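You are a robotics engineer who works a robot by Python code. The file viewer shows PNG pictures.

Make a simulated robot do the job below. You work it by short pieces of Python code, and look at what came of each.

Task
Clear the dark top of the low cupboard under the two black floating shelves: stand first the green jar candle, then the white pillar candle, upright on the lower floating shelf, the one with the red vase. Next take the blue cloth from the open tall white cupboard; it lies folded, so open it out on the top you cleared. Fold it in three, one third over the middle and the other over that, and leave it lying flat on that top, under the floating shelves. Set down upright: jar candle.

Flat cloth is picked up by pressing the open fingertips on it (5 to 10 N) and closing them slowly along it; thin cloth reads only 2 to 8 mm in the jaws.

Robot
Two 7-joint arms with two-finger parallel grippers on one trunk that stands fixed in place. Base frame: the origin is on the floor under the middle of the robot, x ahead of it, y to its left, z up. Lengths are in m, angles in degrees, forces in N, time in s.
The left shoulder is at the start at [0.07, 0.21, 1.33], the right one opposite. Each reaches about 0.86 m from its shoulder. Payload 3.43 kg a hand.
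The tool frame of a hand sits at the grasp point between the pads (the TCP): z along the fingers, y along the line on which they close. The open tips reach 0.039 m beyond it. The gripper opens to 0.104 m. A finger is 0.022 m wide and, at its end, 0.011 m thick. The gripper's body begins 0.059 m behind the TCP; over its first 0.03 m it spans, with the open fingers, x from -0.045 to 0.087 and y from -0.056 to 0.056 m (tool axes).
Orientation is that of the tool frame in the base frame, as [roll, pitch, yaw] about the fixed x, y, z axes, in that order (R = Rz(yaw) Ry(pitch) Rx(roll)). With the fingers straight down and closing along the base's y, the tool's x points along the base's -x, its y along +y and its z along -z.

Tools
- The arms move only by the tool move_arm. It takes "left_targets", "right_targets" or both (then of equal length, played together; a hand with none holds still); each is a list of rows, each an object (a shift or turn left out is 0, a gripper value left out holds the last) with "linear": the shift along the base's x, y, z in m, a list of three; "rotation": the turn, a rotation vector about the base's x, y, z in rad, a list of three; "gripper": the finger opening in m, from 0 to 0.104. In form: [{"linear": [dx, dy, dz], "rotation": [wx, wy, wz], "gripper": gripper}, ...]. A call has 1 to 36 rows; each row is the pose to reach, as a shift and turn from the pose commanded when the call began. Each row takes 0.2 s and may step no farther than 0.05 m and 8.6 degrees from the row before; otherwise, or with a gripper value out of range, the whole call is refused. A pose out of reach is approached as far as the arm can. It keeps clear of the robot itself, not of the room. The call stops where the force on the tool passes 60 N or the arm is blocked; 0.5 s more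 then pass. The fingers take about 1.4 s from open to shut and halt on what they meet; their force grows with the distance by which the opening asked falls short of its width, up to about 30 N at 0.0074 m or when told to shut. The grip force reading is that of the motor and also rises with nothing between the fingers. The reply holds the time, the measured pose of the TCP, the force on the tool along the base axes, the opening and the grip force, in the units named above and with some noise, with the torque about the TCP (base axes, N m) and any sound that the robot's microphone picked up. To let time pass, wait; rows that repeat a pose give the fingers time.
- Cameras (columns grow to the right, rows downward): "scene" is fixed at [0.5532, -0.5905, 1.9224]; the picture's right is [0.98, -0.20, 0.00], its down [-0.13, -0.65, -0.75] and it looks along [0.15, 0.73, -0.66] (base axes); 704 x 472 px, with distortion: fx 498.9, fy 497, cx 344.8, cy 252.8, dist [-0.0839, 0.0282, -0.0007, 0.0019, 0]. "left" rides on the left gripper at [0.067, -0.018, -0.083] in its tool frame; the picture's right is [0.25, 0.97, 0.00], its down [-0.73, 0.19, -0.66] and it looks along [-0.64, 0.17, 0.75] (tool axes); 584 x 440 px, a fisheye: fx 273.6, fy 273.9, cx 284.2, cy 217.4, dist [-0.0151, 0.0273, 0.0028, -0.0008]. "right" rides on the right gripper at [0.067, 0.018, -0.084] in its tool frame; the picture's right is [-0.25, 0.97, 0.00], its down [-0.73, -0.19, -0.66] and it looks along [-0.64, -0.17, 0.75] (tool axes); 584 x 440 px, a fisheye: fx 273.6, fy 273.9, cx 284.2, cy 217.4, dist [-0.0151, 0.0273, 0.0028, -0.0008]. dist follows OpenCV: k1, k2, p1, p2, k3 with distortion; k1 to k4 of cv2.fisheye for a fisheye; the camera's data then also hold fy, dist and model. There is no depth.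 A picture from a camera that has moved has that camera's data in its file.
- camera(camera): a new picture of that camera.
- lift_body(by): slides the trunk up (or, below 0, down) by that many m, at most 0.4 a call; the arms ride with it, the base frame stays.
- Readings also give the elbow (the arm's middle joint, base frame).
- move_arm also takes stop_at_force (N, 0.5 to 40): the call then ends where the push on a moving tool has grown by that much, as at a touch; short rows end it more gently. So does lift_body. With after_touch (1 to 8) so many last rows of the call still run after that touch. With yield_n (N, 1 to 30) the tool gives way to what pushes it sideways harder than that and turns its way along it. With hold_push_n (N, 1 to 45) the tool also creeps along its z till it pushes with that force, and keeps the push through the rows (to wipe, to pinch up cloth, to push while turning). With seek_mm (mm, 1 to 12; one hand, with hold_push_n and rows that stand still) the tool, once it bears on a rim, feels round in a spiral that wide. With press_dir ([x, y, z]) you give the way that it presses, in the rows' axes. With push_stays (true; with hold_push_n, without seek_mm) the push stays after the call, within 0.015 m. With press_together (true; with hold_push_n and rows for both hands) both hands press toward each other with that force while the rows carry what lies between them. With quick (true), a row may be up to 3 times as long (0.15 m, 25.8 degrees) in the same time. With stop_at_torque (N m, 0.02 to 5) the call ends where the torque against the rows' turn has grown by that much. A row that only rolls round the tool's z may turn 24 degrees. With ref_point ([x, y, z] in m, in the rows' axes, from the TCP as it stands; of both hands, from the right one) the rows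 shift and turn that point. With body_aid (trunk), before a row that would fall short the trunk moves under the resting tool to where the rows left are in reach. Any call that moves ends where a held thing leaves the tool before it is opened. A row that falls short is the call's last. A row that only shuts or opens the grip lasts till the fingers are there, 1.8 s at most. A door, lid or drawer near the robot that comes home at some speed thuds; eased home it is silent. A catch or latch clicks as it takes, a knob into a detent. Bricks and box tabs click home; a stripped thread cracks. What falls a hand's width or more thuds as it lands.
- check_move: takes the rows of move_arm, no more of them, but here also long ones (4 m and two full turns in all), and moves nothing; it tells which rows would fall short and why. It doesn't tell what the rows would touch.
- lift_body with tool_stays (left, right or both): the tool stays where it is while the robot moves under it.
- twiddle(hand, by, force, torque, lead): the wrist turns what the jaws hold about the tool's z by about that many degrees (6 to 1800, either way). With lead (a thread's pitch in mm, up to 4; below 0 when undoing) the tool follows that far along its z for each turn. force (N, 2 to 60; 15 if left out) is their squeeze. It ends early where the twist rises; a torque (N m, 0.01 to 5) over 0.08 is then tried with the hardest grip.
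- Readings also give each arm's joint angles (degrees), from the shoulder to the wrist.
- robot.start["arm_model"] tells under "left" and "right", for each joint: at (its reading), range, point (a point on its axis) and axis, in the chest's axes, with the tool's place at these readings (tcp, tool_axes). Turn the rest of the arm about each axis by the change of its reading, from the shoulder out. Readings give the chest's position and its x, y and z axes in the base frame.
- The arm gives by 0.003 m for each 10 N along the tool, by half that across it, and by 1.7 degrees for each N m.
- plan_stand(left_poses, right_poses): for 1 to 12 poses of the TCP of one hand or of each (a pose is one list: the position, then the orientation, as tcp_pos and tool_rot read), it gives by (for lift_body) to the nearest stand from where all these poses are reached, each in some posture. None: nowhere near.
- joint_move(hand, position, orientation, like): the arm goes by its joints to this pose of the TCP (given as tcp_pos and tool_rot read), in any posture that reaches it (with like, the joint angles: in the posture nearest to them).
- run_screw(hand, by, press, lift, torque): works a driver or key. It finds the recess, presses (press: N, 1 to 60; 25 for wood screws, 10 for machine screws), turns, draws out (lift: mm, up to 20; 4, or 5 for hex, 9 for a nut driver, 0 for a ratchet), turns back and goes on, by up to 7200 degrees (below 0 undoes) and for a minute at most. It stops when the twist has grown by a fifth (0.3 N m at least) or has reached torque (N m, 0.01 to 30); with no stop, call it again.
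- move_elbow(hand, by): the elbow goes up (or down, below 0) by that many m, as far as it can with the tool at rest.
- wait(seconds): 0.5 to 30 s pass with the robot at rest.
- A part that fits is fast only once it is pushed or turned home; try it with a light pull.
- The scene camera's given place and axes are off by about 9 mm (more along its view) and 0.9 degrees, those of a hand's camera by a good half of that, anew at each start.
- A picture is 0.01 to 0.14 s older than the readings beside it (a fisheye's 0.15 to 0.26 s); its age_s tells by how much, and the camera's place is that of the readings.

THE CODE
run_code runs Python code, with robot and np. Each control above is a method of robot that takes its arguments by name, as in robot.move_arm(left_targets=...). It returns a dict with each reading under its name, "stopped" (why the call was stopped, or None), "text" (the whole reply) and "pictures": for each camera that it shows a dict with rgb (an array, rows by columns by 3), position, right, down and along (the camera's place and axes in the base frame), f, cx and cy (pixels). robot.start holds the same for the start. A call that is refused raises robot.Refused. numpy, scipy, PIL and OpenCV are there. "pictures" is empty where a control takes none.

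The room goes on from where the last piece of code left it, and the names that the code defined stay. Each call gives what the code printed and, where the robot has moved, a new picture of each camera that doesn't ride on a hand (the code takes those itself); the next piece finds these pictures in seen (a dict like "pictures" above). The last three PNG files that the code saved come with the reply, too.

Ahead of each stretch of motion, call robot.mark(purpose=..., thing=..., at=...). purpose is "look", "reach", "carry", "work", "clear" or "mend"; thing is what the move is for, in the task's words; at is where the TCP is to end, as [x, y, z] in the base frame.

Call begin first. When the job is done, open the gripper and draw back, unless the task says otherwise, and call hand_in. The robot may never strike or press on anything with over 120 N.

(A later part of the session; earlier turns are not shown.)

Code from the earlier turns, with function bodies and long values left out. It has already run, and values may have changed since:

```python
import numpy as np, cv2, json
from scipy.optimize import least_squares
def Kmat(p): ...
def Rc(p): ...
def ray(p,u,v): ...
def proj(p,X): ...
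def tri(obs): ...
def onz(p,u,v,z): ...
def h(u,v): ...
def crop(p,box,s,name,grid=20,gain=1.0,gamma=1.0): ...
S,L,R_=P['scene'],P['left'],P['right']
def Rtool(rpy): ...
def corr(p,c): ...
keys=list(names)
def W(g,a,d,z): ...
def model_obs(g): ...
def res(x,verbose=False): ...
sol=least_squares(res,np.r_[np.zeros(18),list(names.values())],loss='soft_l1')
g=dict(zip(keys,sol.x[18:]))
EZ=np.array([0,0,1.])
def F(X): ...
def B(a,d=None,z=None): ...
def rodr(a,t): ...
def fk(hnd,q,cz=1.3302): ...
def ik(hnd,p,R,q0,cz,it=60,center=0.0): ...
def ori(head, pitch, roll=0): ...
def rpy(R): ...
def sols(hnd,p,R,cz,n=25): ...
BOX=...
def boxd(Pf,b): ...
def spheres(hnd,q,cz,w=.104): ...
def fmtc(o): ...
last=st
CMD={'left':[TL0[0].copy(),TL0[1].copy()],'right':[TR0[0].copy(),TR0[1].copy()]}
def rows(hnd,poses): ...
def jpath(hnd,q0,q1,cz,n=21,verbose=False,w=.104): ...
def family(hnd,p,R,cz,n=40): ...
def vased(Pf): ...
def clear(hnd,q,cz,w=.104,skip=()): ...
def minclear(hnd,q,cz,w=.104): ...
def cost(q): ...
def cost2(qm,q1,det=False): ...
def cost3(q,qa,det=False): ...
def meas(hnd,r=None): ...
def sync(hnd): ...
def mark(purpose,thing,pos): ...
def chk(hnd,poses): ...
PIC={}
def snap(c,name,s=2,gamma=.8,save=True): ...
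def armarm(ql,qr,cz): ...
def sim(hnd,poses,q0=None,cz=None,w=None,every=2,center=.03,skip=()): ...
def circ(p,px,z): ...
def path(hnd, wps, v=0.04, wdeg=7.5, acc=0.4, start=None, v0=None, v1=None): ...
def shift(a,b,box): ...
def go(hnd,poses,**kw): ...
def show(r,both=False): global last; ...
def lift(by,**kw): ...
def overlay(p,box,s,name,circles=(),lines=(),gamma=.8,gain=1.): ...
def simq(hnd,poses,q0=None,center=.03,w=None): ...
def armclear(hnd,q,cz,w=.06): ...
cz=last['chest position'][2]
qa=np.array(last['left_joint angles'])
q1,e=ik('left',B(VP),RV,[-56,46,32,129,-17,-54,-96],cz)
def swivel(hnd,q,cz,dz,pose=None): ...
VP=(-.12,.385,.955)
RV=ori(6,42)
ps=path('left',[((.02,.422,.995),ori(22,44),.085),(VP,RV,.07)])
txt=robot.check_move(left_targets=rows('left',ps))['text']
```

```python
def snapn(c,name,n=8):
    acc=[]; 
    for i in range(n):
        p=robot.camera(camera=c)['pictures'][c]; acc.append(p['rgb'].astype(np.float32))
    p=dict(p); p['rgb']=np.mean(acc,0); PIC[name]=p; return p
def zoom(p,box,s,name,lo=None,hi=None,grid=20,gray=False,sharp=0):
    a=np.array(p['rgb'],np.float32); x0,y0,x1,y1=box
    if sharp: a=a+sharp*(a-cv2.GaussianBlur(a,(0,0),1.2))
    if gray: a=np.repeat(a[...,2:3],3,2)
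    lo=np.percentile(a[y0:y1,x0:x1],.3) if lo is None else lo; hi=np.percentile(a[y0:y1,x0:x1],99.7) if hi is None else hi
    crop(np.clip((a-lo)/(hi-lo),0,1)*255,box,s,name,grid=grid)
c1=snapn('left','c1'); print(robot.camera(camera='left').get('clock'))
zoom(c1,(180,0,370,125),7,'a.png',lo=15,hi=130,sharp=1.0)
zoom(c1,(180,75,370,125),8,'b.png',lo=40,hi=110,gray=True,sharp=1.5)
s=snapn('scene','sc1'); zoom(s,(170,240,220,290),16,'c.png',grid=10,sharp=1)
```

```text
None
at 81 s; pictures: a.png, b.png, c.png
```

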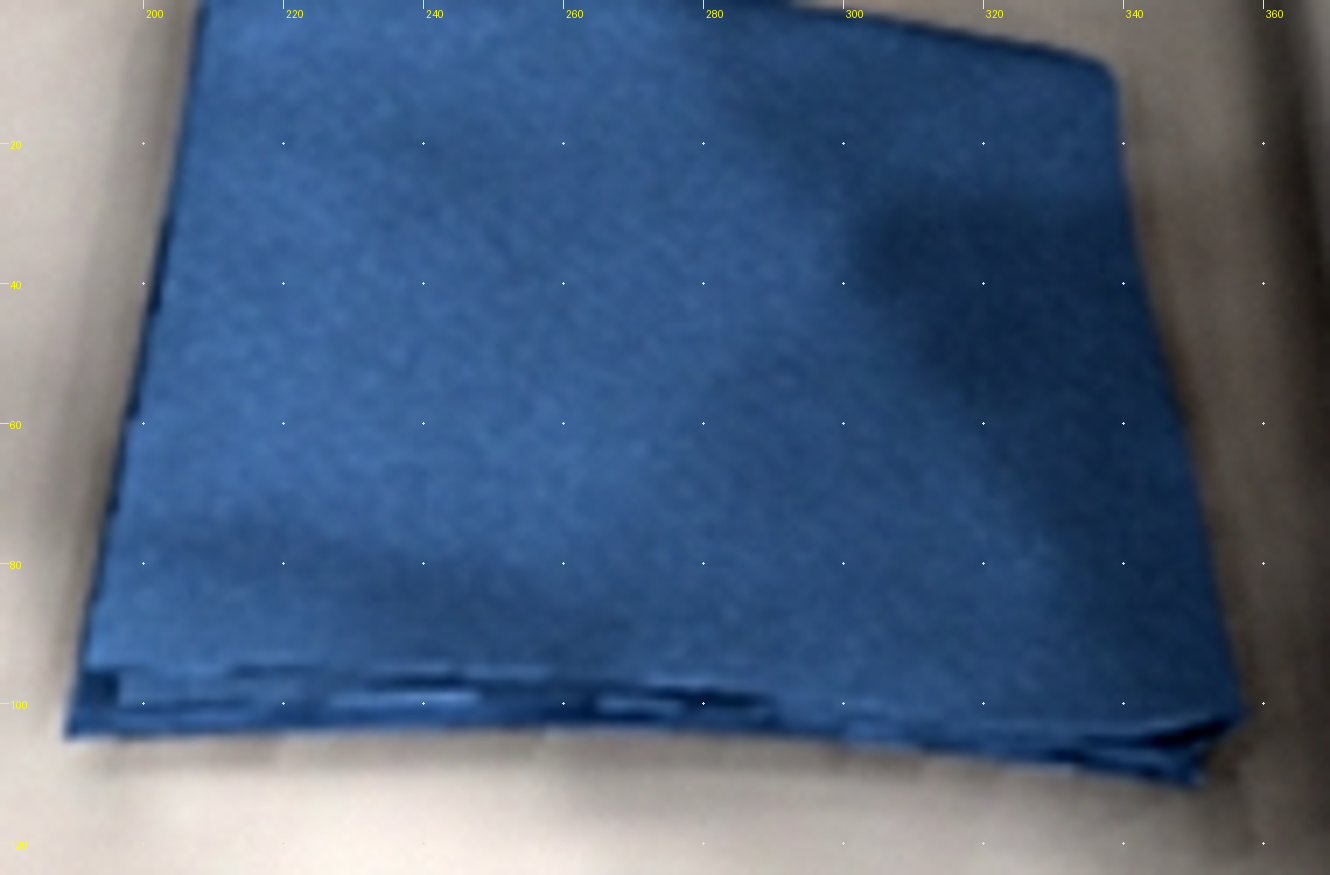

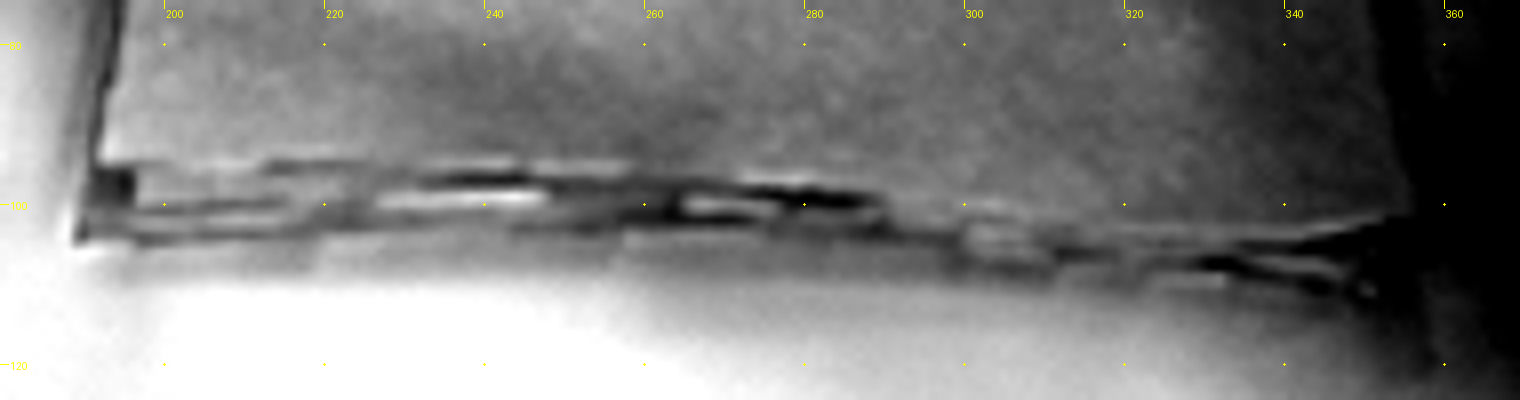

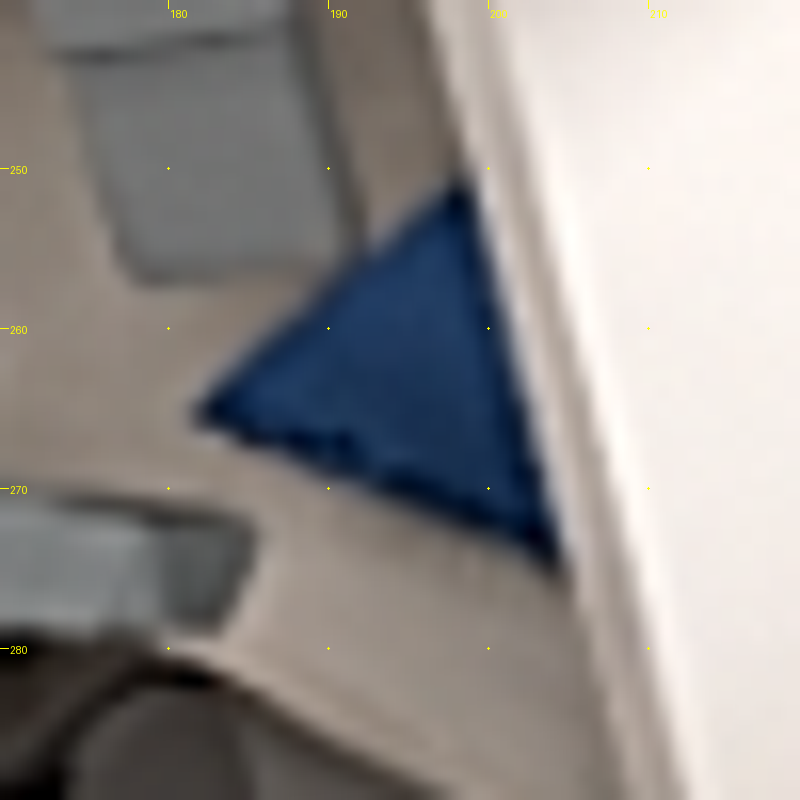

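```python
obsL={'fc':[('l2',324,21.5),('l3',178.5,62.5),('l4',147,248.5),('l7',141.5,245.5),('c1',316,229.5)],
'bc':[('l4',258.5,18),('l5',248.5,13.5),('l6',97.5,137),('l7',256,9.5),('l9',248,9),('l10',142,48),('l13',56.5,223)],
'sFL':[('l17',80,200)],'sBL':[('l17',158.5,56.5),('l18',153,91.5)],'sBR':[('l11',327,20),('l12',346,57.5)],'sFR':[('l17',555,258.5)],
'pil':[('l2',537.5,120),('l4',519,95.5),('l7',522,86.5),('l6',280.5,127),('l10',436.5,75),('l13',226.5,185)],'c2R':[('c1',378.5,167)]}
def ptsF(g): return {'fc':(0.003,g['D'],g['zt']),'bc':(0,0,g['zt']),'sFL':(g['sa0'],g['sd'],g['sz']),'sBL':(g['sa0'],0,g['sz']),'sBR':(g['sa1'],0,g['sz']),'sFR':(g['sa1'],g['sd'],g['sz']),'pil':(g['pa'],g['pd'],g['pz']),'c2R':(g['aR'],g['dsh'],g['z2'])}
def res2(x,verbose=False):
    gg=dict(zip(keys,x[18:])); r=list(res(x)); pf=ptsF(gg)
    for k,ob in obsL.items():
        for n,u,v in ob:
            e=proj(corr(PIC[n],x[6:12]),W(gg,*pf[k]))[0]-[u,v]; r+=list(e/1.0)
            if verbose: print(k,n,e.round(1),end='; ')
    r.append((gg['sz']-gg['zt']-.5441)/.001)
    return np.array(r)
sol2=least_squares(res2,sol.x,loss='soft_l1'); res2(sol2.x,True); print()
g2=dict(zip(keys,sol2.x[18:])); print({k:round(float(v-g[k]),4) for k,v in g2.items()})
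for i in range(3): print(sol2.x[6*i:6*i+3],np.degrees(sol2.x[6*i+3:6*i+6]))
CS,CL,CR=sol2.x[:6].copy(),sol2.x[6:12].copy(),sol2.x[12:18].copy()
cc=corr(PIC['c1'],CL); t,R=meas('left'); w=last['left_width']/2
print([proj(cc,t+R@[x,y,.039])[0].round(1) for y in(-w,w) for x in(.011,-.011)])
Lc=corr(L,CL)
for nm,a,b in [('FL',(189,104.5),(382.7,76)),('FR',(356.5,101.5),(332,105.5)),('BR',(339,8.5),(357.5,150))]:
    X,e=tri([(cc,*a),(Lc,*b)]); print(nm,F(X),e,F(onz(cc,*a,g2['z2']+.003)))
print('shelf edge',[F(onz(cc,u,v,g2['z2'])) for u,v in[(20,144.5),(150,144),(290,154.5)]], g2['z2'],g2['zt'])
```

```text
fc l2 [ 0.6 -0.3]; fc l3 [-0.1 -0.5]; fc l4 [0.6 6.4]; fc l7 [-2.3 -1.1]; fc c1 [4.2 1.8]; bc l4 [-1.2  0.6]; bc l5 [-0.2  0.5]; bc l6 [ 4.5 -3.5]; bc l7 [ 0.2 -1.6]; bc l9 [0.2 0.5]; bc l10 [-1.3  0.1]; bc l13 [-0.7  0.2]; sFL l17 [-0.1 -0.4]; sBL l17 [0.5 0.7]; sBL l18 [ 0.8 -1.3]; sBR l11 [-1.1  0.1]; sBR l12 [0.  0.7]; sFR l17 [-1.2  1.1]; pil l2 [-0.3 -0.7]; pil l4 [-0.8  0.7]; pil l7 [ 1.4 -1.8]; pil l6 [9.6 0.3]; pil l10 [-1.2 -2.4]; pil l13 [0.7 0. ]; c2R c1 [0.  0.7]; 
{'yaw': -0.0069, 'ox': 0.0012, 'oy': -0.0008, 'zt': 0.0004, 'D': -0.0005, 'sa0': -0.0018, 'sa1': 0.0011, 'sd': -0.0005, 'sz': 0.0004, 'szb': -0.0, 'aL': -0.0062, 'aR': -0.0, 'dsh': -0.0042, 'z1': -0.0075, 'z2': -0.0052, 'z3': -0.0058, 'dside': 0.0007, 'uz': 0.0019, 'uzb': 0.0018, 'ua1': 0.0004, 'ud': 0.001, 'pa': 0.0015, 'pd': 0.0023, 'pz': -0.0003, 'ja': -0.0004, 'jd': -0.0009, 'jz': -0.0007, 'jw': 0.0, 'gap': 0.0, 'dd': 0.0, 'h1a': -0.0004, 'h2a': 0.0, 'hd': -0.0007, 'hz': -0.0016, 'ca': 0.0, 'cd': 0.0}
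[ 0.0062  0.0015 -0.0026] [-0.3576 -1.0195 -0.475 ]
[-0.0011  0.0012 -0.0009] [-0.0197 -0.1984 -0.3908]
[0.0005 0.0011 0.0022] [0.0387 0.1672 0.3147]
[array([222.1, 132. ]), array([216.8, 168.6]), array([353.7, 162.3]), array([339.2, 194.2])]
FL [-0.1874  0.2902  0.859 ] [array([1.3, 0.2]), array([ 0.4, -0.2])] [-0.188   0.2915  0.8616]
FR [-0.0472  0.2778  0.8741] [array([1.9, 4.8]), array([1.6, 1. ])] [-0.0428  0.2649  0.8616]
BR [-0.054   0.135   0.8589] [array([0.8, 0.8]), array([0.5, 0.1])] [-0.056   0.1374  0.8616]
shelf edge [array([-0.3574,  0.3293,  0.8586]), array([-0.2151,  0.3271,  0.8586]), array([-0.1013,  0.3259,  0.8586])] 0.8586492392560806 0.6231173728190538
at 81 s; pictures: none, as the robot has not moved
```

```python
Z2=g2['z2']; BOX['c2']=(-.505,-.02,0,.328,Z2-.02,Z2); BOX['c3']=(-.505,-.02,0,.328,1.172,1.197)
def tipoff(R):
    # from the TCP to the lower edge of the fingertips (mid between the fingers)
    c=[R@np.array([x,0,.039]) for x in(-.011,.011)]
    return (c[0]+c[1])/2 if abs(c[0][2]-c[1][2])<.002 else min(c,key=lambda v:v[2])
def tcpF(tip,R): return F(B(tip)-tipoff(R))
def tipF(hnd='left',r=None): t,R=meas(hnd,r); return F(t+tipoff(R))
RK=ori(-4,64); K=np.array([-.158,.268,Z2+.006])
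hov=tcpF(K+[0,.035,.03],ori(-3,56))
ps=path('left',[(hov,ori(-3,56),.06)]); q=sim('left',ps,every=2)
sim('left',path('left',[(tcpF(K,RK),RK,.045)],start=ps[-1][:2]),q0=q,every=2); chk('left',ps)
mark('reach','blue cloth',tcpF(K,RK))
go('left',ps); c2=snapn('left','c2'); zoom(c2,(0,0,584,440),2,'a.png',lo=0,hi=170,grid=40)
```

```text
0 [-0.125  0.376  0.952] [ -35.   20.   44.  124.  -34.  -53. -118.] e0 el [-0.27  0.78  1.07] upper:157(lside) fore:183(lside) wrist:123(side) hand:88(side) fing:56(side) arms:282
2 [-0.146  0.337  0.94 ] [-31.  34.  43. 114. -53. -55. -94.] e0 el [-0.29  0.7   1.09] upper:139(lside) fore:110(c3) wrist:83(c3) hand:70(side) fing:48(c2) arms:282
4 [-0.157  0.316  0.933] [-28.  40.  42. 107. -60. -54. -85.] e0 el [-0.29  0.66  1.11] upper:138(lside) fore:69(c3) wrist:54(c3) hand:75(side) fing:40(c2) arms:282
0 [-0.157  0.304  0.925] [-25.  43.  39. 102. -62. -53. -83.] e0 el [-0.29  0.64  1.11] upper:142(lside) fore:51(c3) wrist:43(c3) hand:74(side) fing:31(c2) arms:282
2 [-0.157  0.275  0.905] [-18.  49.  32.  89. -64. -49. -82.] e0 el [-0.27  0.6   1.13] upper:155(lside) fore:14(c3) wrist:33(c3) hand:72(side) fing:9(c2) arms:282
every row is in reach
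t 82.8 stop: None chest z 1.3492
left F [-0.1544  0.3178  0.932 ] rpy [179.9, -33.7, 48.0] f [0.6, -0.8, -0.1] m [-0.01, -0.03, 0.02] w 0.0599 g 0.0 q [-26.0, 37.2, 43.8, 107.4, -63.1, -55.9, -86.0] el [-0.28  0.67  1.09]
cmd-meas [-2.9503 -2.1045  1.1328] [ 0.3 -0.1 -0.1]
at 83 s; pictures: scene, a.png
```

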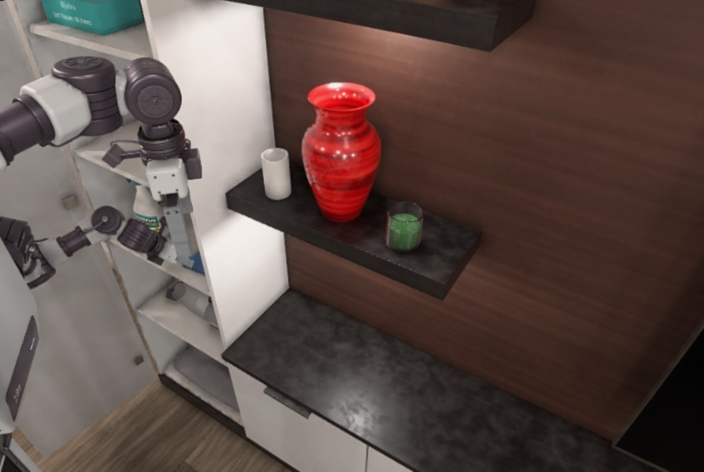

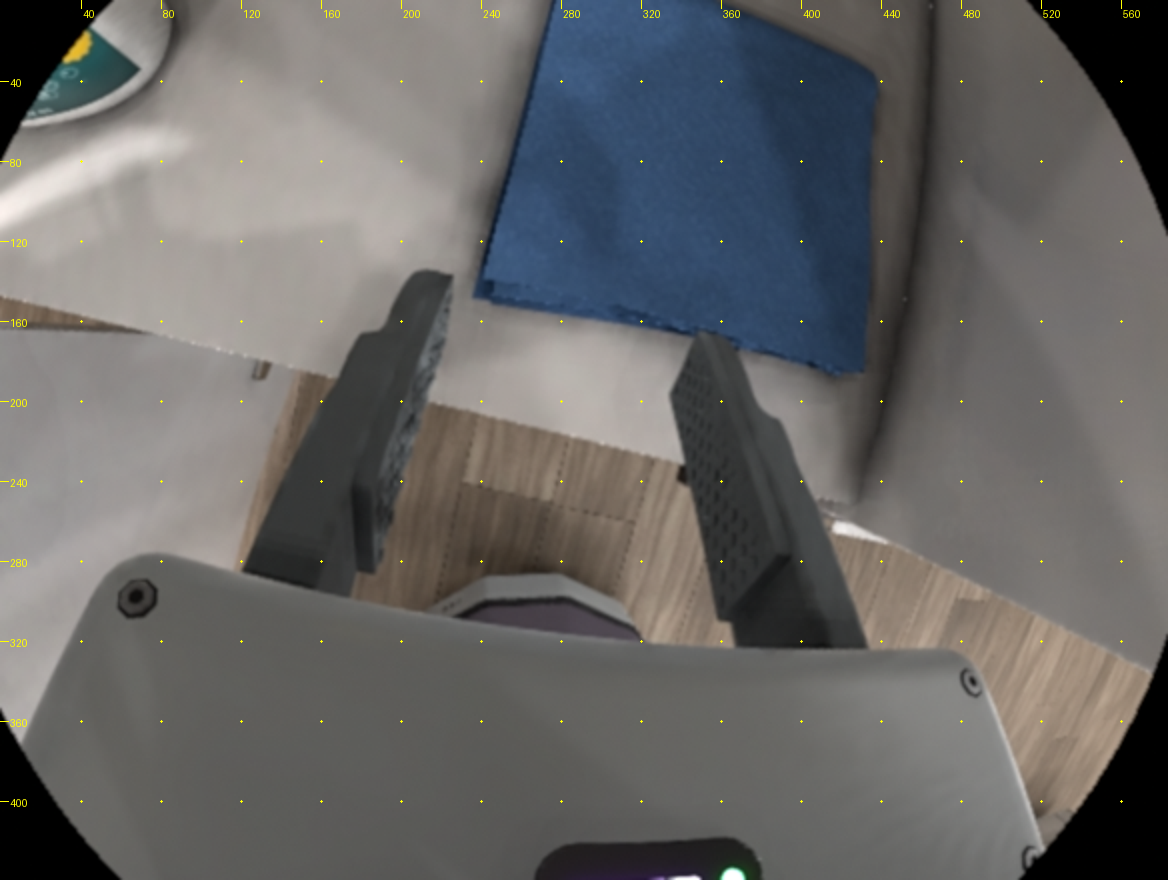

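```python
zoom(c2,(225,110,445,200),6,'a.png',lo=40,hi=125,gray=True,sharp=1.2)
zoom(c2,(225,0,450,200),5,'b.png',lo=15,hi=125,sharp=1.0)
zoom(PIC['c1'],(300,80,370,125),14,'c.png',lo=25,hi=85,gray=True,sharp=1.2,grid=10)
cc2=corr(c2,CL)
for nm,a,b in [('FL bottom',(189,104.7),(236.5,147.5)),('FL top',(191.7,94.5),(240.5,138.7)),('FR top',(356.5,101.5),(431.5,185)),('BR',(338.5,8.5),(438,38))]:
    X,e=tri([(cc,*a),(cc2,*b)]); print(nm,F(X),e)
print('edge',F(onz(cc2,120,177,Z2)),F(onz(cc2,300,221,Z2)),F(onz(cc2,428,251,Z2)))
```

```text
FL bottom [-0.1871  0.2918  0.8623] [array([ 0.8, -0.2]), array([-1.1,  0.1])]
FL top [-0.1854  0.2864  0.8699] [array([ 0.3, -0.1]), array([-0.4,  0.1])]
FR top [-0.0526  0.2787  0.8831] [array([ 0.6, -0.4]), array([-0.8,  0.2])]
BR [-0.0612  0.1524  0.8736] [array([ 0.4, -0.3]), array([-0.6,  0.2])]
edge [-0.2629  0.3288  0.8586] [-0.1324  0.3282  0.8586] [-0.0169  0.3266  0.8586]
at 83 s; pictures: a.png, b.png, c.png
```

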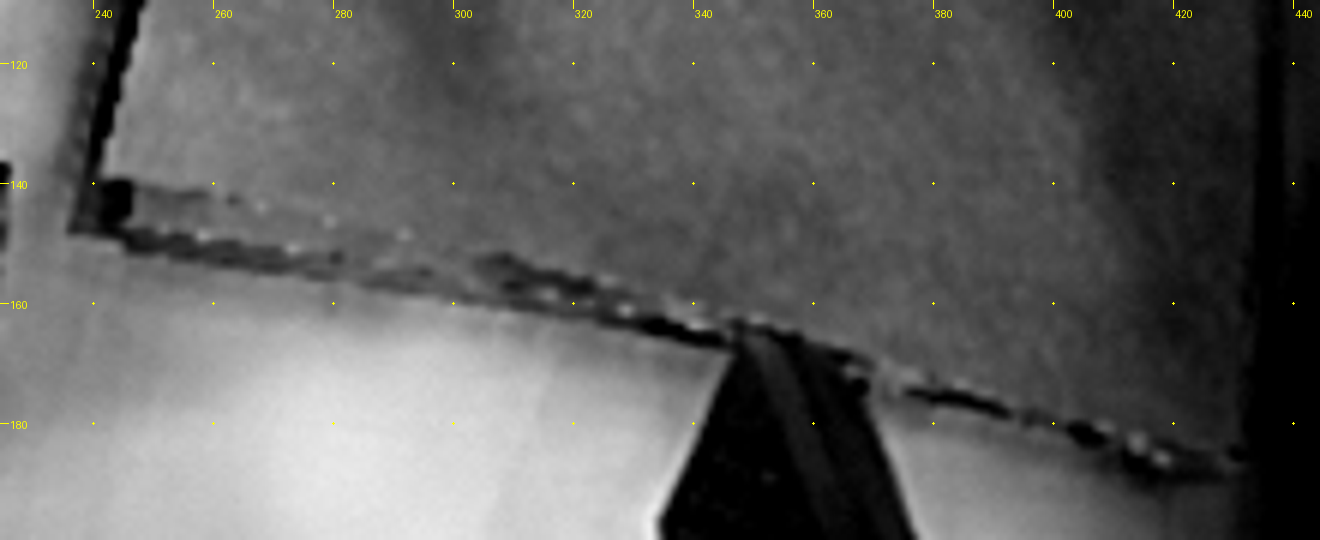

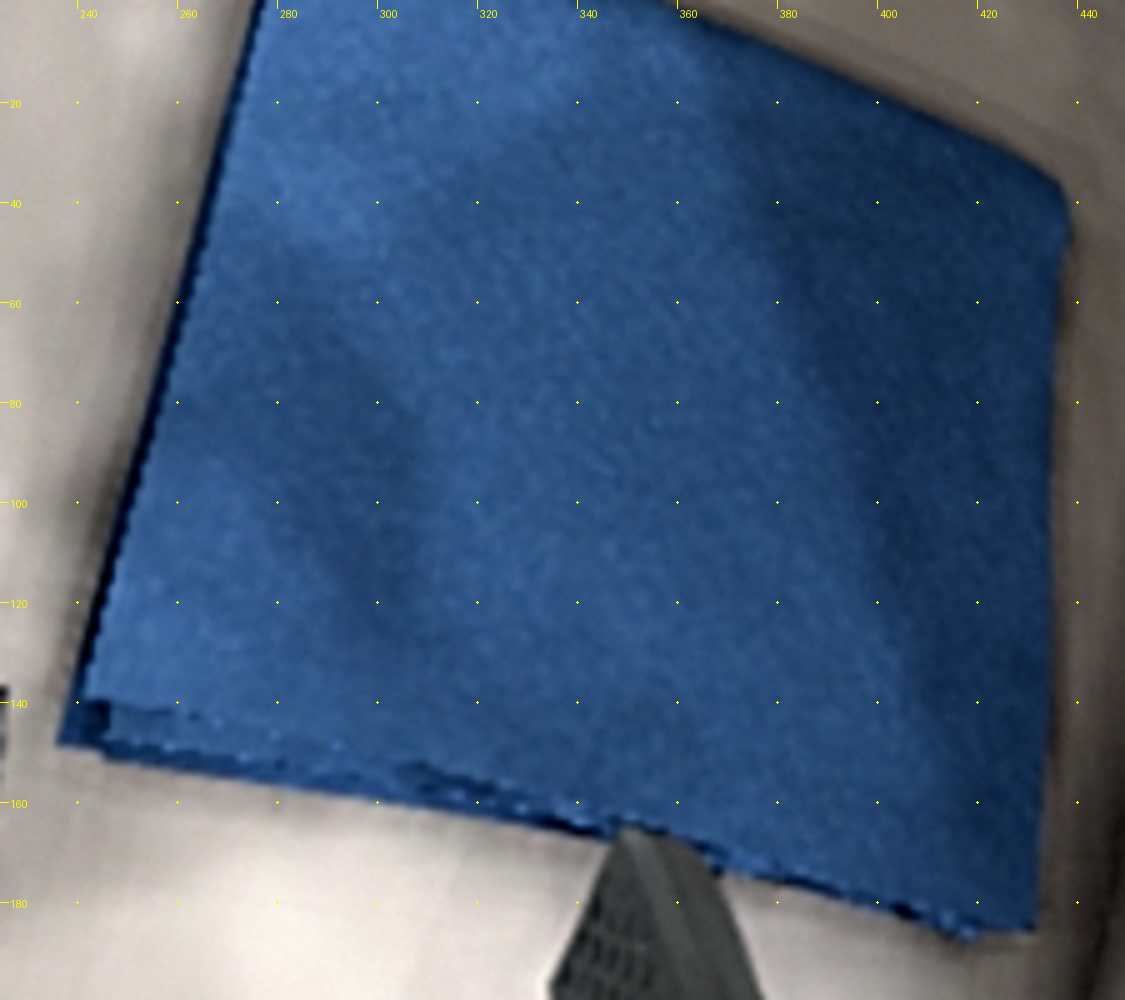

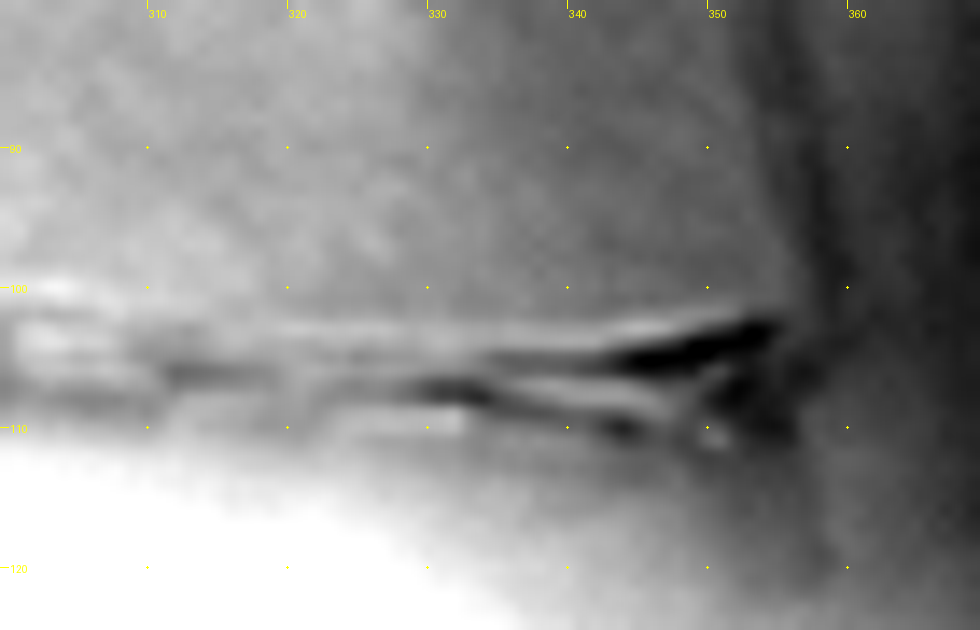

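```python
RK=ori(-4,60); K=np.array([-.153,.262,Z2])
CMD['left'][0]=meas('left')[0]
mark('reach','blue cloth',tcpF(K+[0,0,.005],RK))
ps=path('left',[(tcpF(K+[0,0,.017],RK),RK,.044)],v=.025); simq('left',ps); go('left',ps)
p0=CMD['left'][0].copy()
go('left',[(p0-EZ*dz,RK,None) for dz in np.arange(.003,.0241,.003)],stop_at_force=4.0); print('tip',tipF())
c3=snapn('left','c3',3); zoom(c3,(120,0,480,300),3,'a.png',lo=0,hi=150)
```

```text
end [-19.  45.  34.  93. -60. -52. -86.] err 0 maxstep 5 arms 282 upper:148(lside) fore:27(c3) wrist:30(c3) hand:67(side) fing:21(c2)
t 84.1 stop: None chest z 1.3492
left F [-0.1543  0.27    0.9163] rpy [-179.9, -29.8, 48.9] f [-0.1, -0.5, 0.1] m [0.02, 0.0, 0.0] w 0.0436 g 0.0 q [-17.1, 43.1, 37.8, 93.2, -63.0, -53.9, -87.8] el [-0.26  0.61  1.11]
cmd-meas [ 2.0098  1.9033 -1.3758] [ 0.1 -0.2 -0.1]
t 86.3 stop: stopped in row 8 (left hand): the force on the tool changed by as much as was asked; the commanded pose now lies on the row's line, as far along as the tool got chest z 1.3497
left F [-0.1534  0.2693  0.8949] rpy [-179.8, -29.8, 48.8] f [-0.4, -0.2, 2.8] m [0.04, 0.03, 0.02] w 0.0436 g 0.0 q [-17.3, 41.6, 35.2, 90.7, -55.4, -53.2, -93.9] el [-0.26  0.62  1.1 ]
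cmd-meas [0. 0. 0.] [ 0.  -0.3 -0.1]
tip [-0.1542  0.2595  0.8556]
at 86 s; pictures: scene, a.png
```

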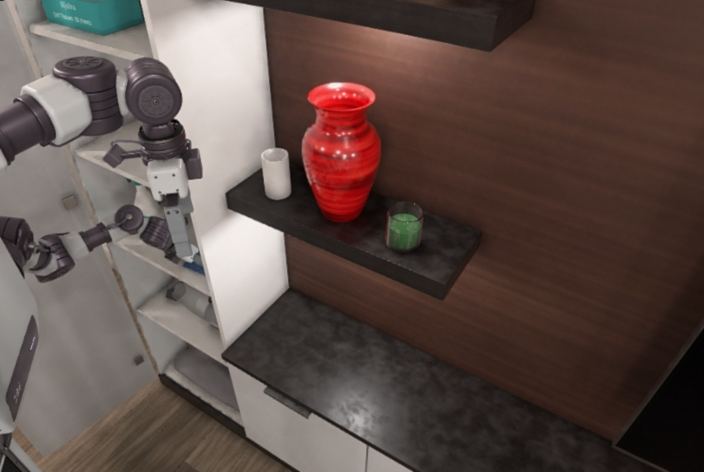

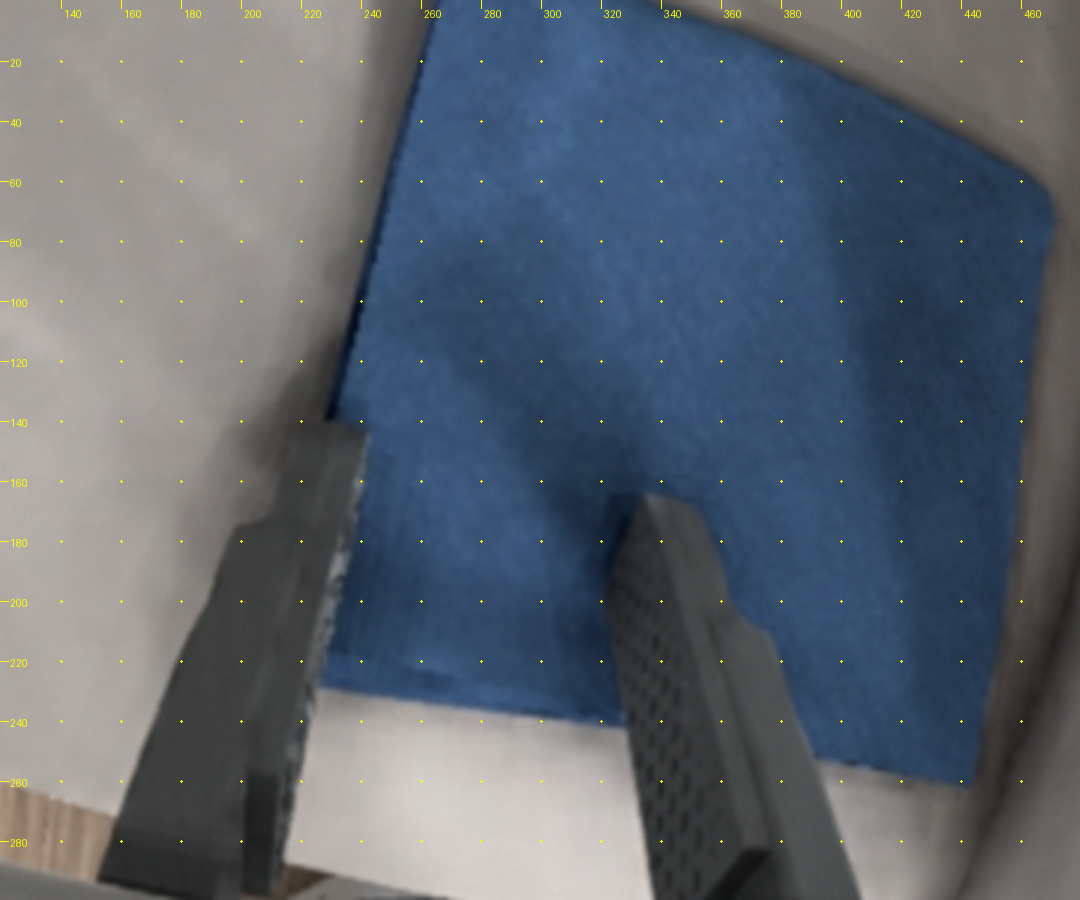

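```python
def pinch(hnd,w0,n=7,push=7,drift=None):
    p0,R0=CMD[hnd]; ws=list(np.linspace(w0,0,n+1)[1:])+[0.0]
    ps=[(p0+(0 if drift is None else drift*(1-w/w0)),R0,float(w)) for w in ws]
    return go(hnd,ps,hold_push_n=push,press_dir=[0,0,-1])
mark('reach','blue cloth',F(CMD['left'][0]))
pinch('left',.044,n=9); print('tip',tipF())
c4=snapn('left','c4',3); zoom(c4,(120,0,480,300),3,'a.png',lo=0,hi=150)
```

```text
t 117.9 stop: None chest z 1.3485
left F [-0.1521  0.2695  0.8883] rpy [-180.0, -29.9, 48.9] f [-0.5, 0.3, 6.6] m [0.02, 0.0, 0.03] w 0.0045 g 29.9 q [-17.6, 41.7, 33.9, 89.7, -52.7, -52.3, -95.3] el [-0.26  0.62  1.1 ]
['left_mean force: [-0.71, 0.49, 6.84]', 'right_mean force: [0.01, 0.02, -0.01]']
cmd-meas [0. 0. 0.] [ 0.1 -0.1 -0.1]
tip [-0.1528  0.2596  0.849 ]
at 118 s; pictures: scene, a.png
```

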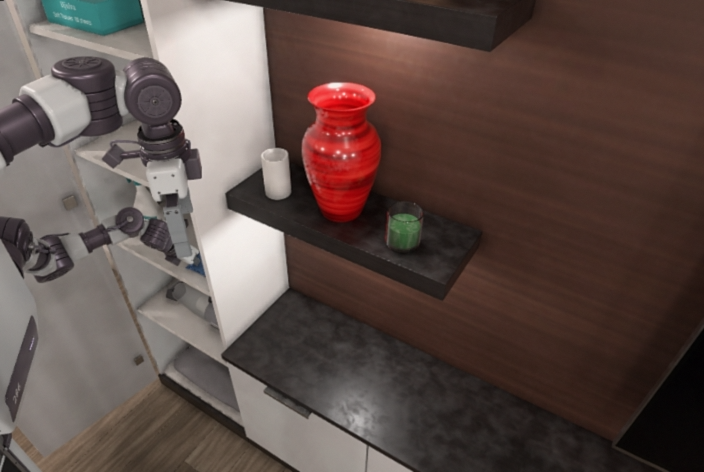

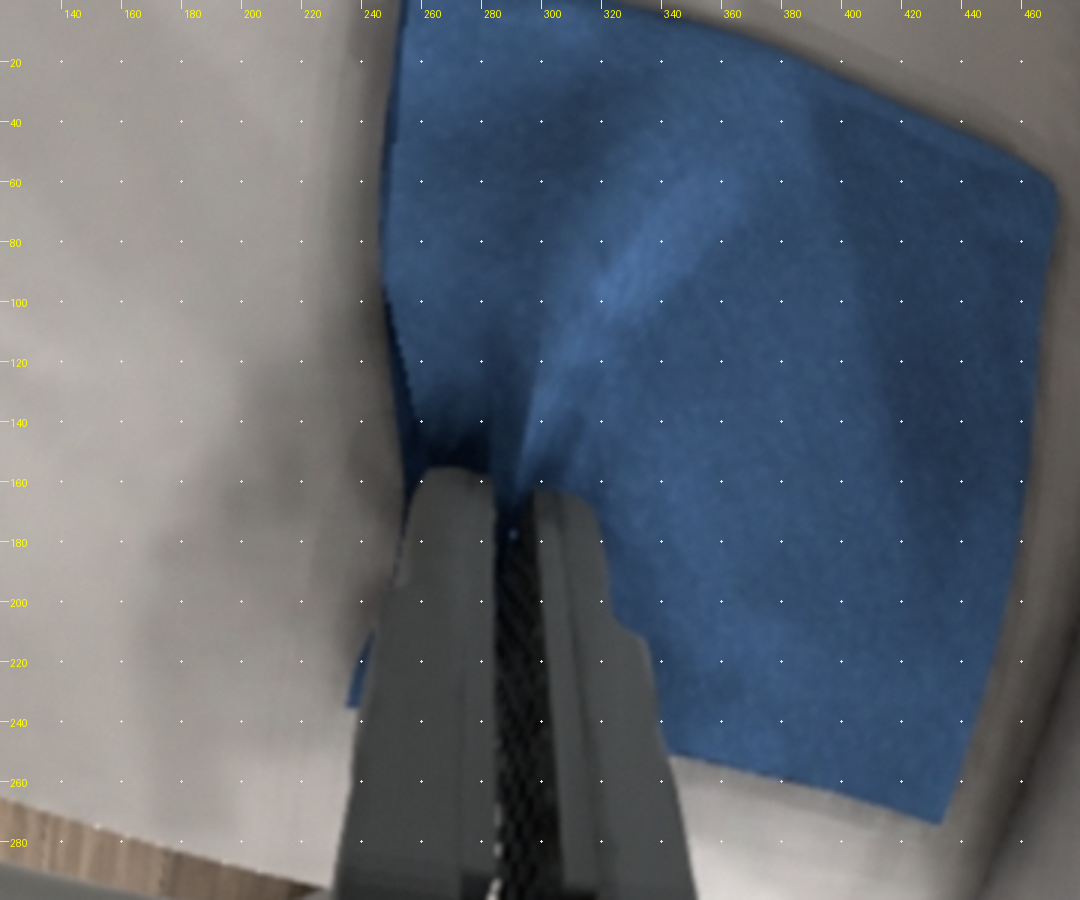

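```python
here=F(CMD['left'][0]); RK2=ori(-3,52)
mark('carry','blue cloth',(.1,.3,.7))
ps=path('left',[(here+[0,.004,.02],RK),(here+[.0,.03,.05],RK2)],v=.015,wdeg=4); simq('left',ps); go('left',ps)
c5=snapn('left','c5',3); zoom(c5,(100,0,500,330),3,'a.png',lo=0,hi=150)
s=snapn('scene','sc5',3); zoom(s,(140,220,220,300),10,'b.png',grid=10,sharp=1)
```

```text
end [-29.  41.  38. 107. -49. -54. -90.] err 0 maxstep 5 arms 282 upper:134(lside) fore:36(c3) wrist:36(c3) hand:66(side) fing:-0(c2)
t 119.4 stop: None chest z 1.3487
left F [-0.1553  0.3011  0.9342] rpy [-179.8, -37.5, 47.7] f [1.0, -0.1, -0.1] m [-0.01, 0.03, -0.01] w 0.0045 g 29.9 q [-27.0, 37.5, 41.1, 106.4, -51.2, -55.4, -93.9] el [-0.28  0.67  1.1 ]
cmd-meas [ 3.2303 -1.6173  4.1   ] [ 0.3 -0.5  0. ]
at 120 s; pictures: scene, a.png, b.png
```

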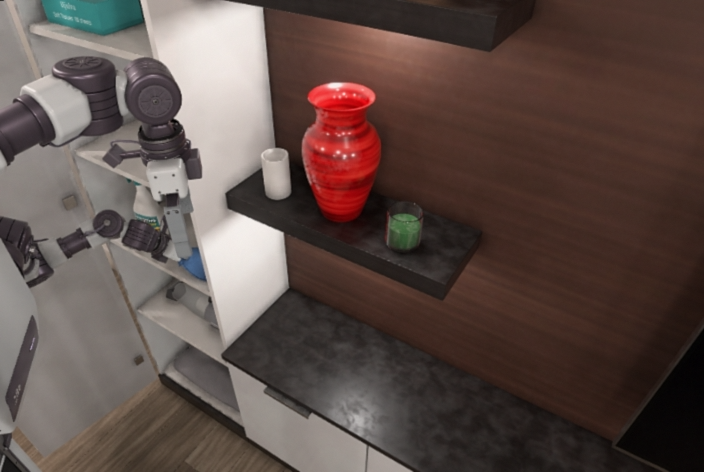

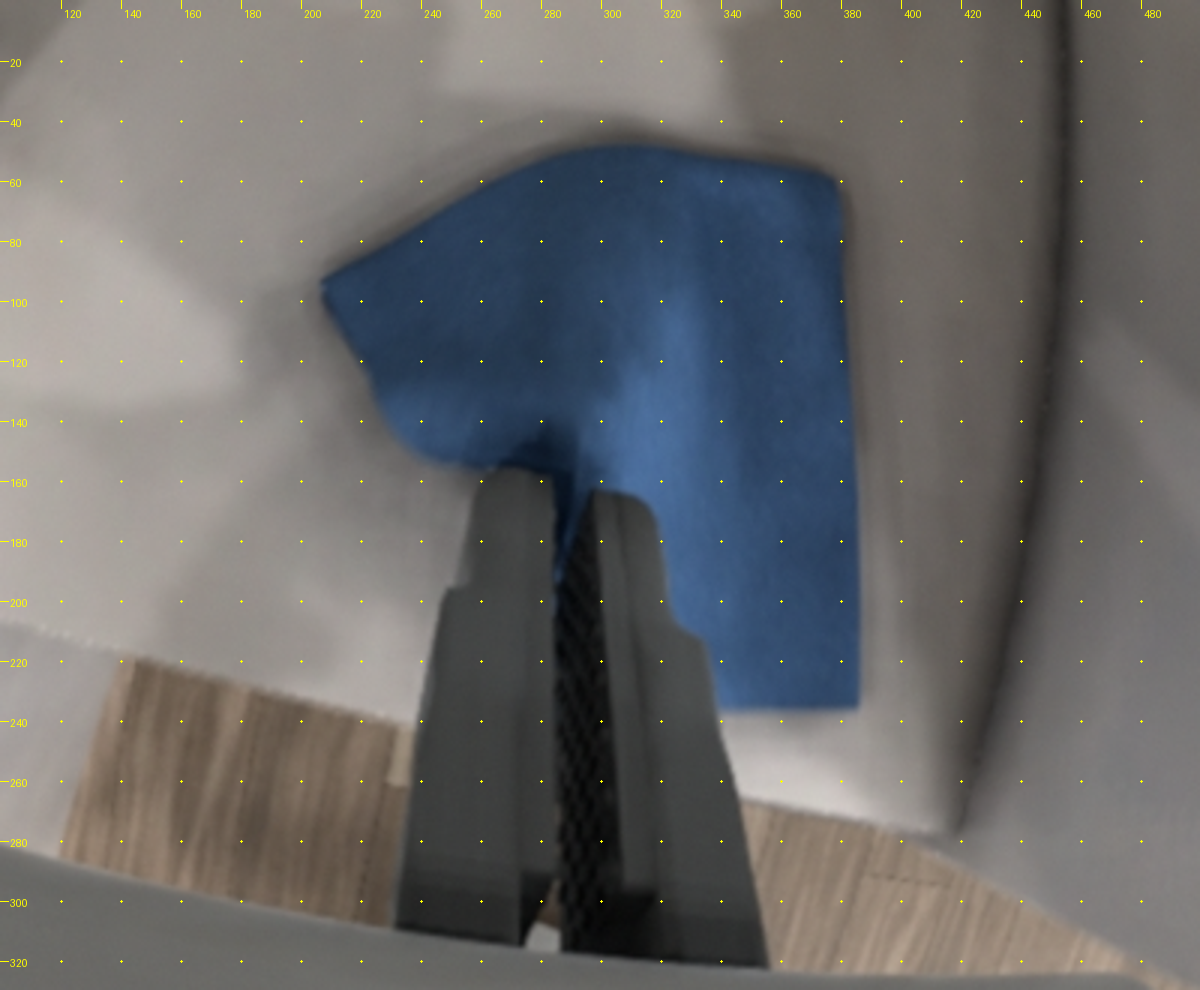

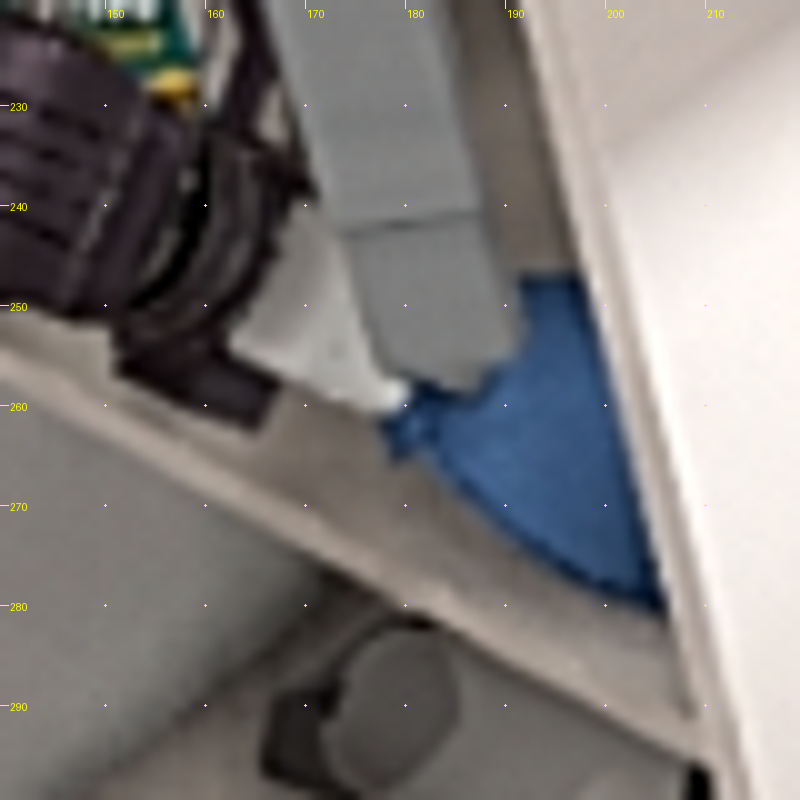

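```python
ZT=0.623
for czz in(.85,.95,1.05):
    print('trunk',czz)
    for tip,hd,pt in [((.085,.33),0,70),((.085,.08),0,60),((.085,.08),-10,50),((.21,.08),15,55),((.34,.08),25,50),((.34,.33),25,70),((.34,.33),0,80),((.21,.2),0,70),((.21,.33),0,88)]:
        R=ori(hd,pt); p=B(tcpF((*tip,ZT),R)); out=[]
        for qi in([100,35,-135,70,-20,-20,-40],[70,45,-95,70,-30,-20,-70],[50,35,-50,70,-40,-20,-110]):
            q,e=ik('left',p,R,qi,czz)
            if e<1e-3:
                c=clear('left',q,czz,.04); m=min(c[k] for k in('upper','fore','wrist','hand')); out.append(f'{q.round(0)} {m[0]*1000:.0f}{m[1]}')
        print('  ',tip,hd,pt,' | '.join(out))
```

```text
trunk 0.85
   (0.085, 0.33) 0 70 [ 130.   59. -131.  117.  -79.   -5.    8.] 26side | [ 128.   60. -127.  117.  -82.   -5.    7.] 26side | [ 127.   60. -126.  117.  -82.   -5.    7.] 26side
   (0.085, 0.08) 0 60 [ 113.   46. -137.   55.  -56.    6.  -33.] -35side | [ 96.  51. -89.  45. -73. -20. -55.] -48side | [ 80.  48. -42.  40. -78. -49. -73.] -61side
   (0.085, 0.08) -10 50 [ 112.   47. -133.   64.  -60.  -13.  -18.] -27side | [ 91.  53. -84.  59. -73. -37. -37.] -43side | [ 70.  49. -35.  56. -78. -64. -57.] -55side
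   (0.21, 0.08) 15 55 [ 108.   36. -136.   51.  -47.    7.  -37.] 17side | [ 95.  40. -90.  41. -63. -17. -64.] 3side | [ 80.  39. -44.  39. -66. -47. -87.] -6side
   (0.34, 0.08) 25 50 [  97.   18. -138.   23.  -39.   19.  -42.] 62wall | [  94.   15. -131.   13.  -44.   19.  -51.] 62wall | [  86.   21.  -46.   12.  -44.  -38. -113.] 62wall
   (0.34, 0.33) 25 70 [ 115.   25. -124.   82.  -65.    6.  -14.] 68side | [ 104.   29. -101.   77.  -81.   -6.  -22.] 59side | [ 103.   29. -100.   77.  -82.   -6.  -22.] 59side
   (0.34, 0.33) 0 80 [ 109.   18. -120.   59.  -78.   18.   -6.] 94low | [ 107.   18. -115.   57.  -82.   14.   -8.] 94low | [ 107.   18. -114.   57.  -82.   14.   -8.] 94low
   (0.21, 0.2) 0 70 [ 113.   35. -129.   65.  -69.    8.  -17.] 24side | [ 104.   38. -105.   59.  -82.   -6.  -25.] 18side | [ 104.   38. -105.   59.  -82.   -5.  -25.] 18side
   (0.21, 0.33) 0 88 [ 117.   39. -123.   85.  -77.   20.   -3.] 23side | [ 114.   40. -116.   83.  -82.   17.   -5.] 19side | [ 113.   40. -116.   83.  -82.   17.   -5.] 19side
trunk 0.95
   (0.085, 0.33) 0 70 [ 115.   59. -134.  115.  -68.  -17.    7.] 23side | [  97.   64. -105.  114.  -82.  -21.    4.] 18side | [  97.   64. -106.  114.  -82.  -21.    5.] 18side
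   (0.085, 0.08) 0 60 [ 101.   46. -136.   53.  -46.    3.  -29.] -40side | [ 84.  51. -89.  46. -61. -19. -54.] -48side | [ 66.  48. -40.  43. -64. -46. -78.] -61side
   (0.085, 0.08) -10 50 [  99.   46. -132.   61.  -50.  -17.  -16.] -29side | [ 80.  52. -86.  58. -59. -37. -39.] -43side | [ 56.  49. -35.  58. -58. -61. -67.] -57side
   (0.21, 0.08) 15 55 [  96.   35. -135.   47.  -38.    4.  -35.] 15side | [ 84.  40. -92.  40. -52. -16. -64.] 5side | [ 69.  39. -44.  39. -53. -42. -93.] -6side
   (0.34, 0.08) 25 50 [  75.   18.  -28.    9.  -23.  -38. -137.] 62wall
   (0.34, 0.33) 25 70 [ 104.   25. -125.   80.  -58.   -2.  -14.] 67side | [ 85.  30. -85.  73. -82. -23. -29.] 56side | [ 85.  30. -85.  73. -82. -23. -29.] 56side
   (0.34, 0.33) 0 80 [  99.   18. -120.   59.  -70.   11.   -3.] 94low | [ 91.  20. -99.  53. -82.  -4. -12.] 94low | [ 92.  20. -99.  53. -82.  -3. -12.] 94low
   (0.21, 0.2) 0 70 [ 102.   36. -128.   64.  -60.    3.  -14.] 17side | [ 85.  40. -85.  56. -79. -22. -32.] 14side | [ 82.  39. -76.  54. -82. -27. -35.] 14side
   (0.21, 0.33) 0 88 [ 105.   40. -124.   84.  -67.   12.   -1.] 12side | [  94.   43. -101.   80.  -82.    2.   -8.] 9side | [  94.   43. -102.   81.  -82.    3.   -7.] 9side
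trunk 1.05
   (0.085, 0.33) 0 70 [  99.   56. -134.  107.  -54.  -25.    2.] 12side | [ 69.  62. -88. 104. -74. -33.  -6.] 9side | [ 56.  61. -68. 103. -82. -37.  -8.] 9side
   (0.085, 0.08) 0 60 [  85.   41. -135.   41.  -35.    5.  -27.] -23side | [ 73.  44. -91.  34. -48. -13. -57.] -37side | [ 58.  44. -41.  34. -47. -39. -88.] -54side
   (0.085, 0.08) -10 50 [  84.   41. -131.   49.  -39.  -15.  -16.] -11side | [ 69.  47. -88.  47. -44. -33. -44.] -30side | [ 48.  45. -39.  51. -35. -54. -80.] -40side
   (0.21, 0.08) 15 55 [  81.   29. -136.   30.  -28.    8.  -34.] 42side | [ 73.  30. -94.  20. -39.  -6. -68.] 49side | [  63.   32.  -47.   24.  -36.  -32. -104.] 23side
   (0.34, 0.08) 25 50 
   (0.34, 0.33) 25 70 [  92.   23. -127.   72.  -50.   -7.  -17.] 79side | [ 75.  28. -88.  67. -68. -27. -37.] 66side | [ 56.  23. -41.  61. -81. -56. -58.] 77side
   (0.34, 0.33) 0 80 [  87.   16. -121.   50.  -62.    8.   -5.] 94low | [ 76.  17. -83.  39. -77. -20. -26.] 94low | [ 65.  15. -36.  35. -82. -59. -46.] 94low
   (0.21, 0.2) 0 70 [  89.   33. -128.   56.  -51.    1.  -15.] 28side | [ 75.  37. -86.  48. -66. -22. -37.] 26side | [ 59.  33. -37.  45. -70. -54. -62.] 25side
   (0.21, 0.33) 0 88 [  93.   37. -124.   77.  -58.    7.   -3.] 14side | [ 73.  41. -83.  70. -81. -12. -17.] 16side | [ 73.  41. -82.  70. -82. -13. -18.] 16side
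at 120 s; pictures: none, as the robot has not moved
```

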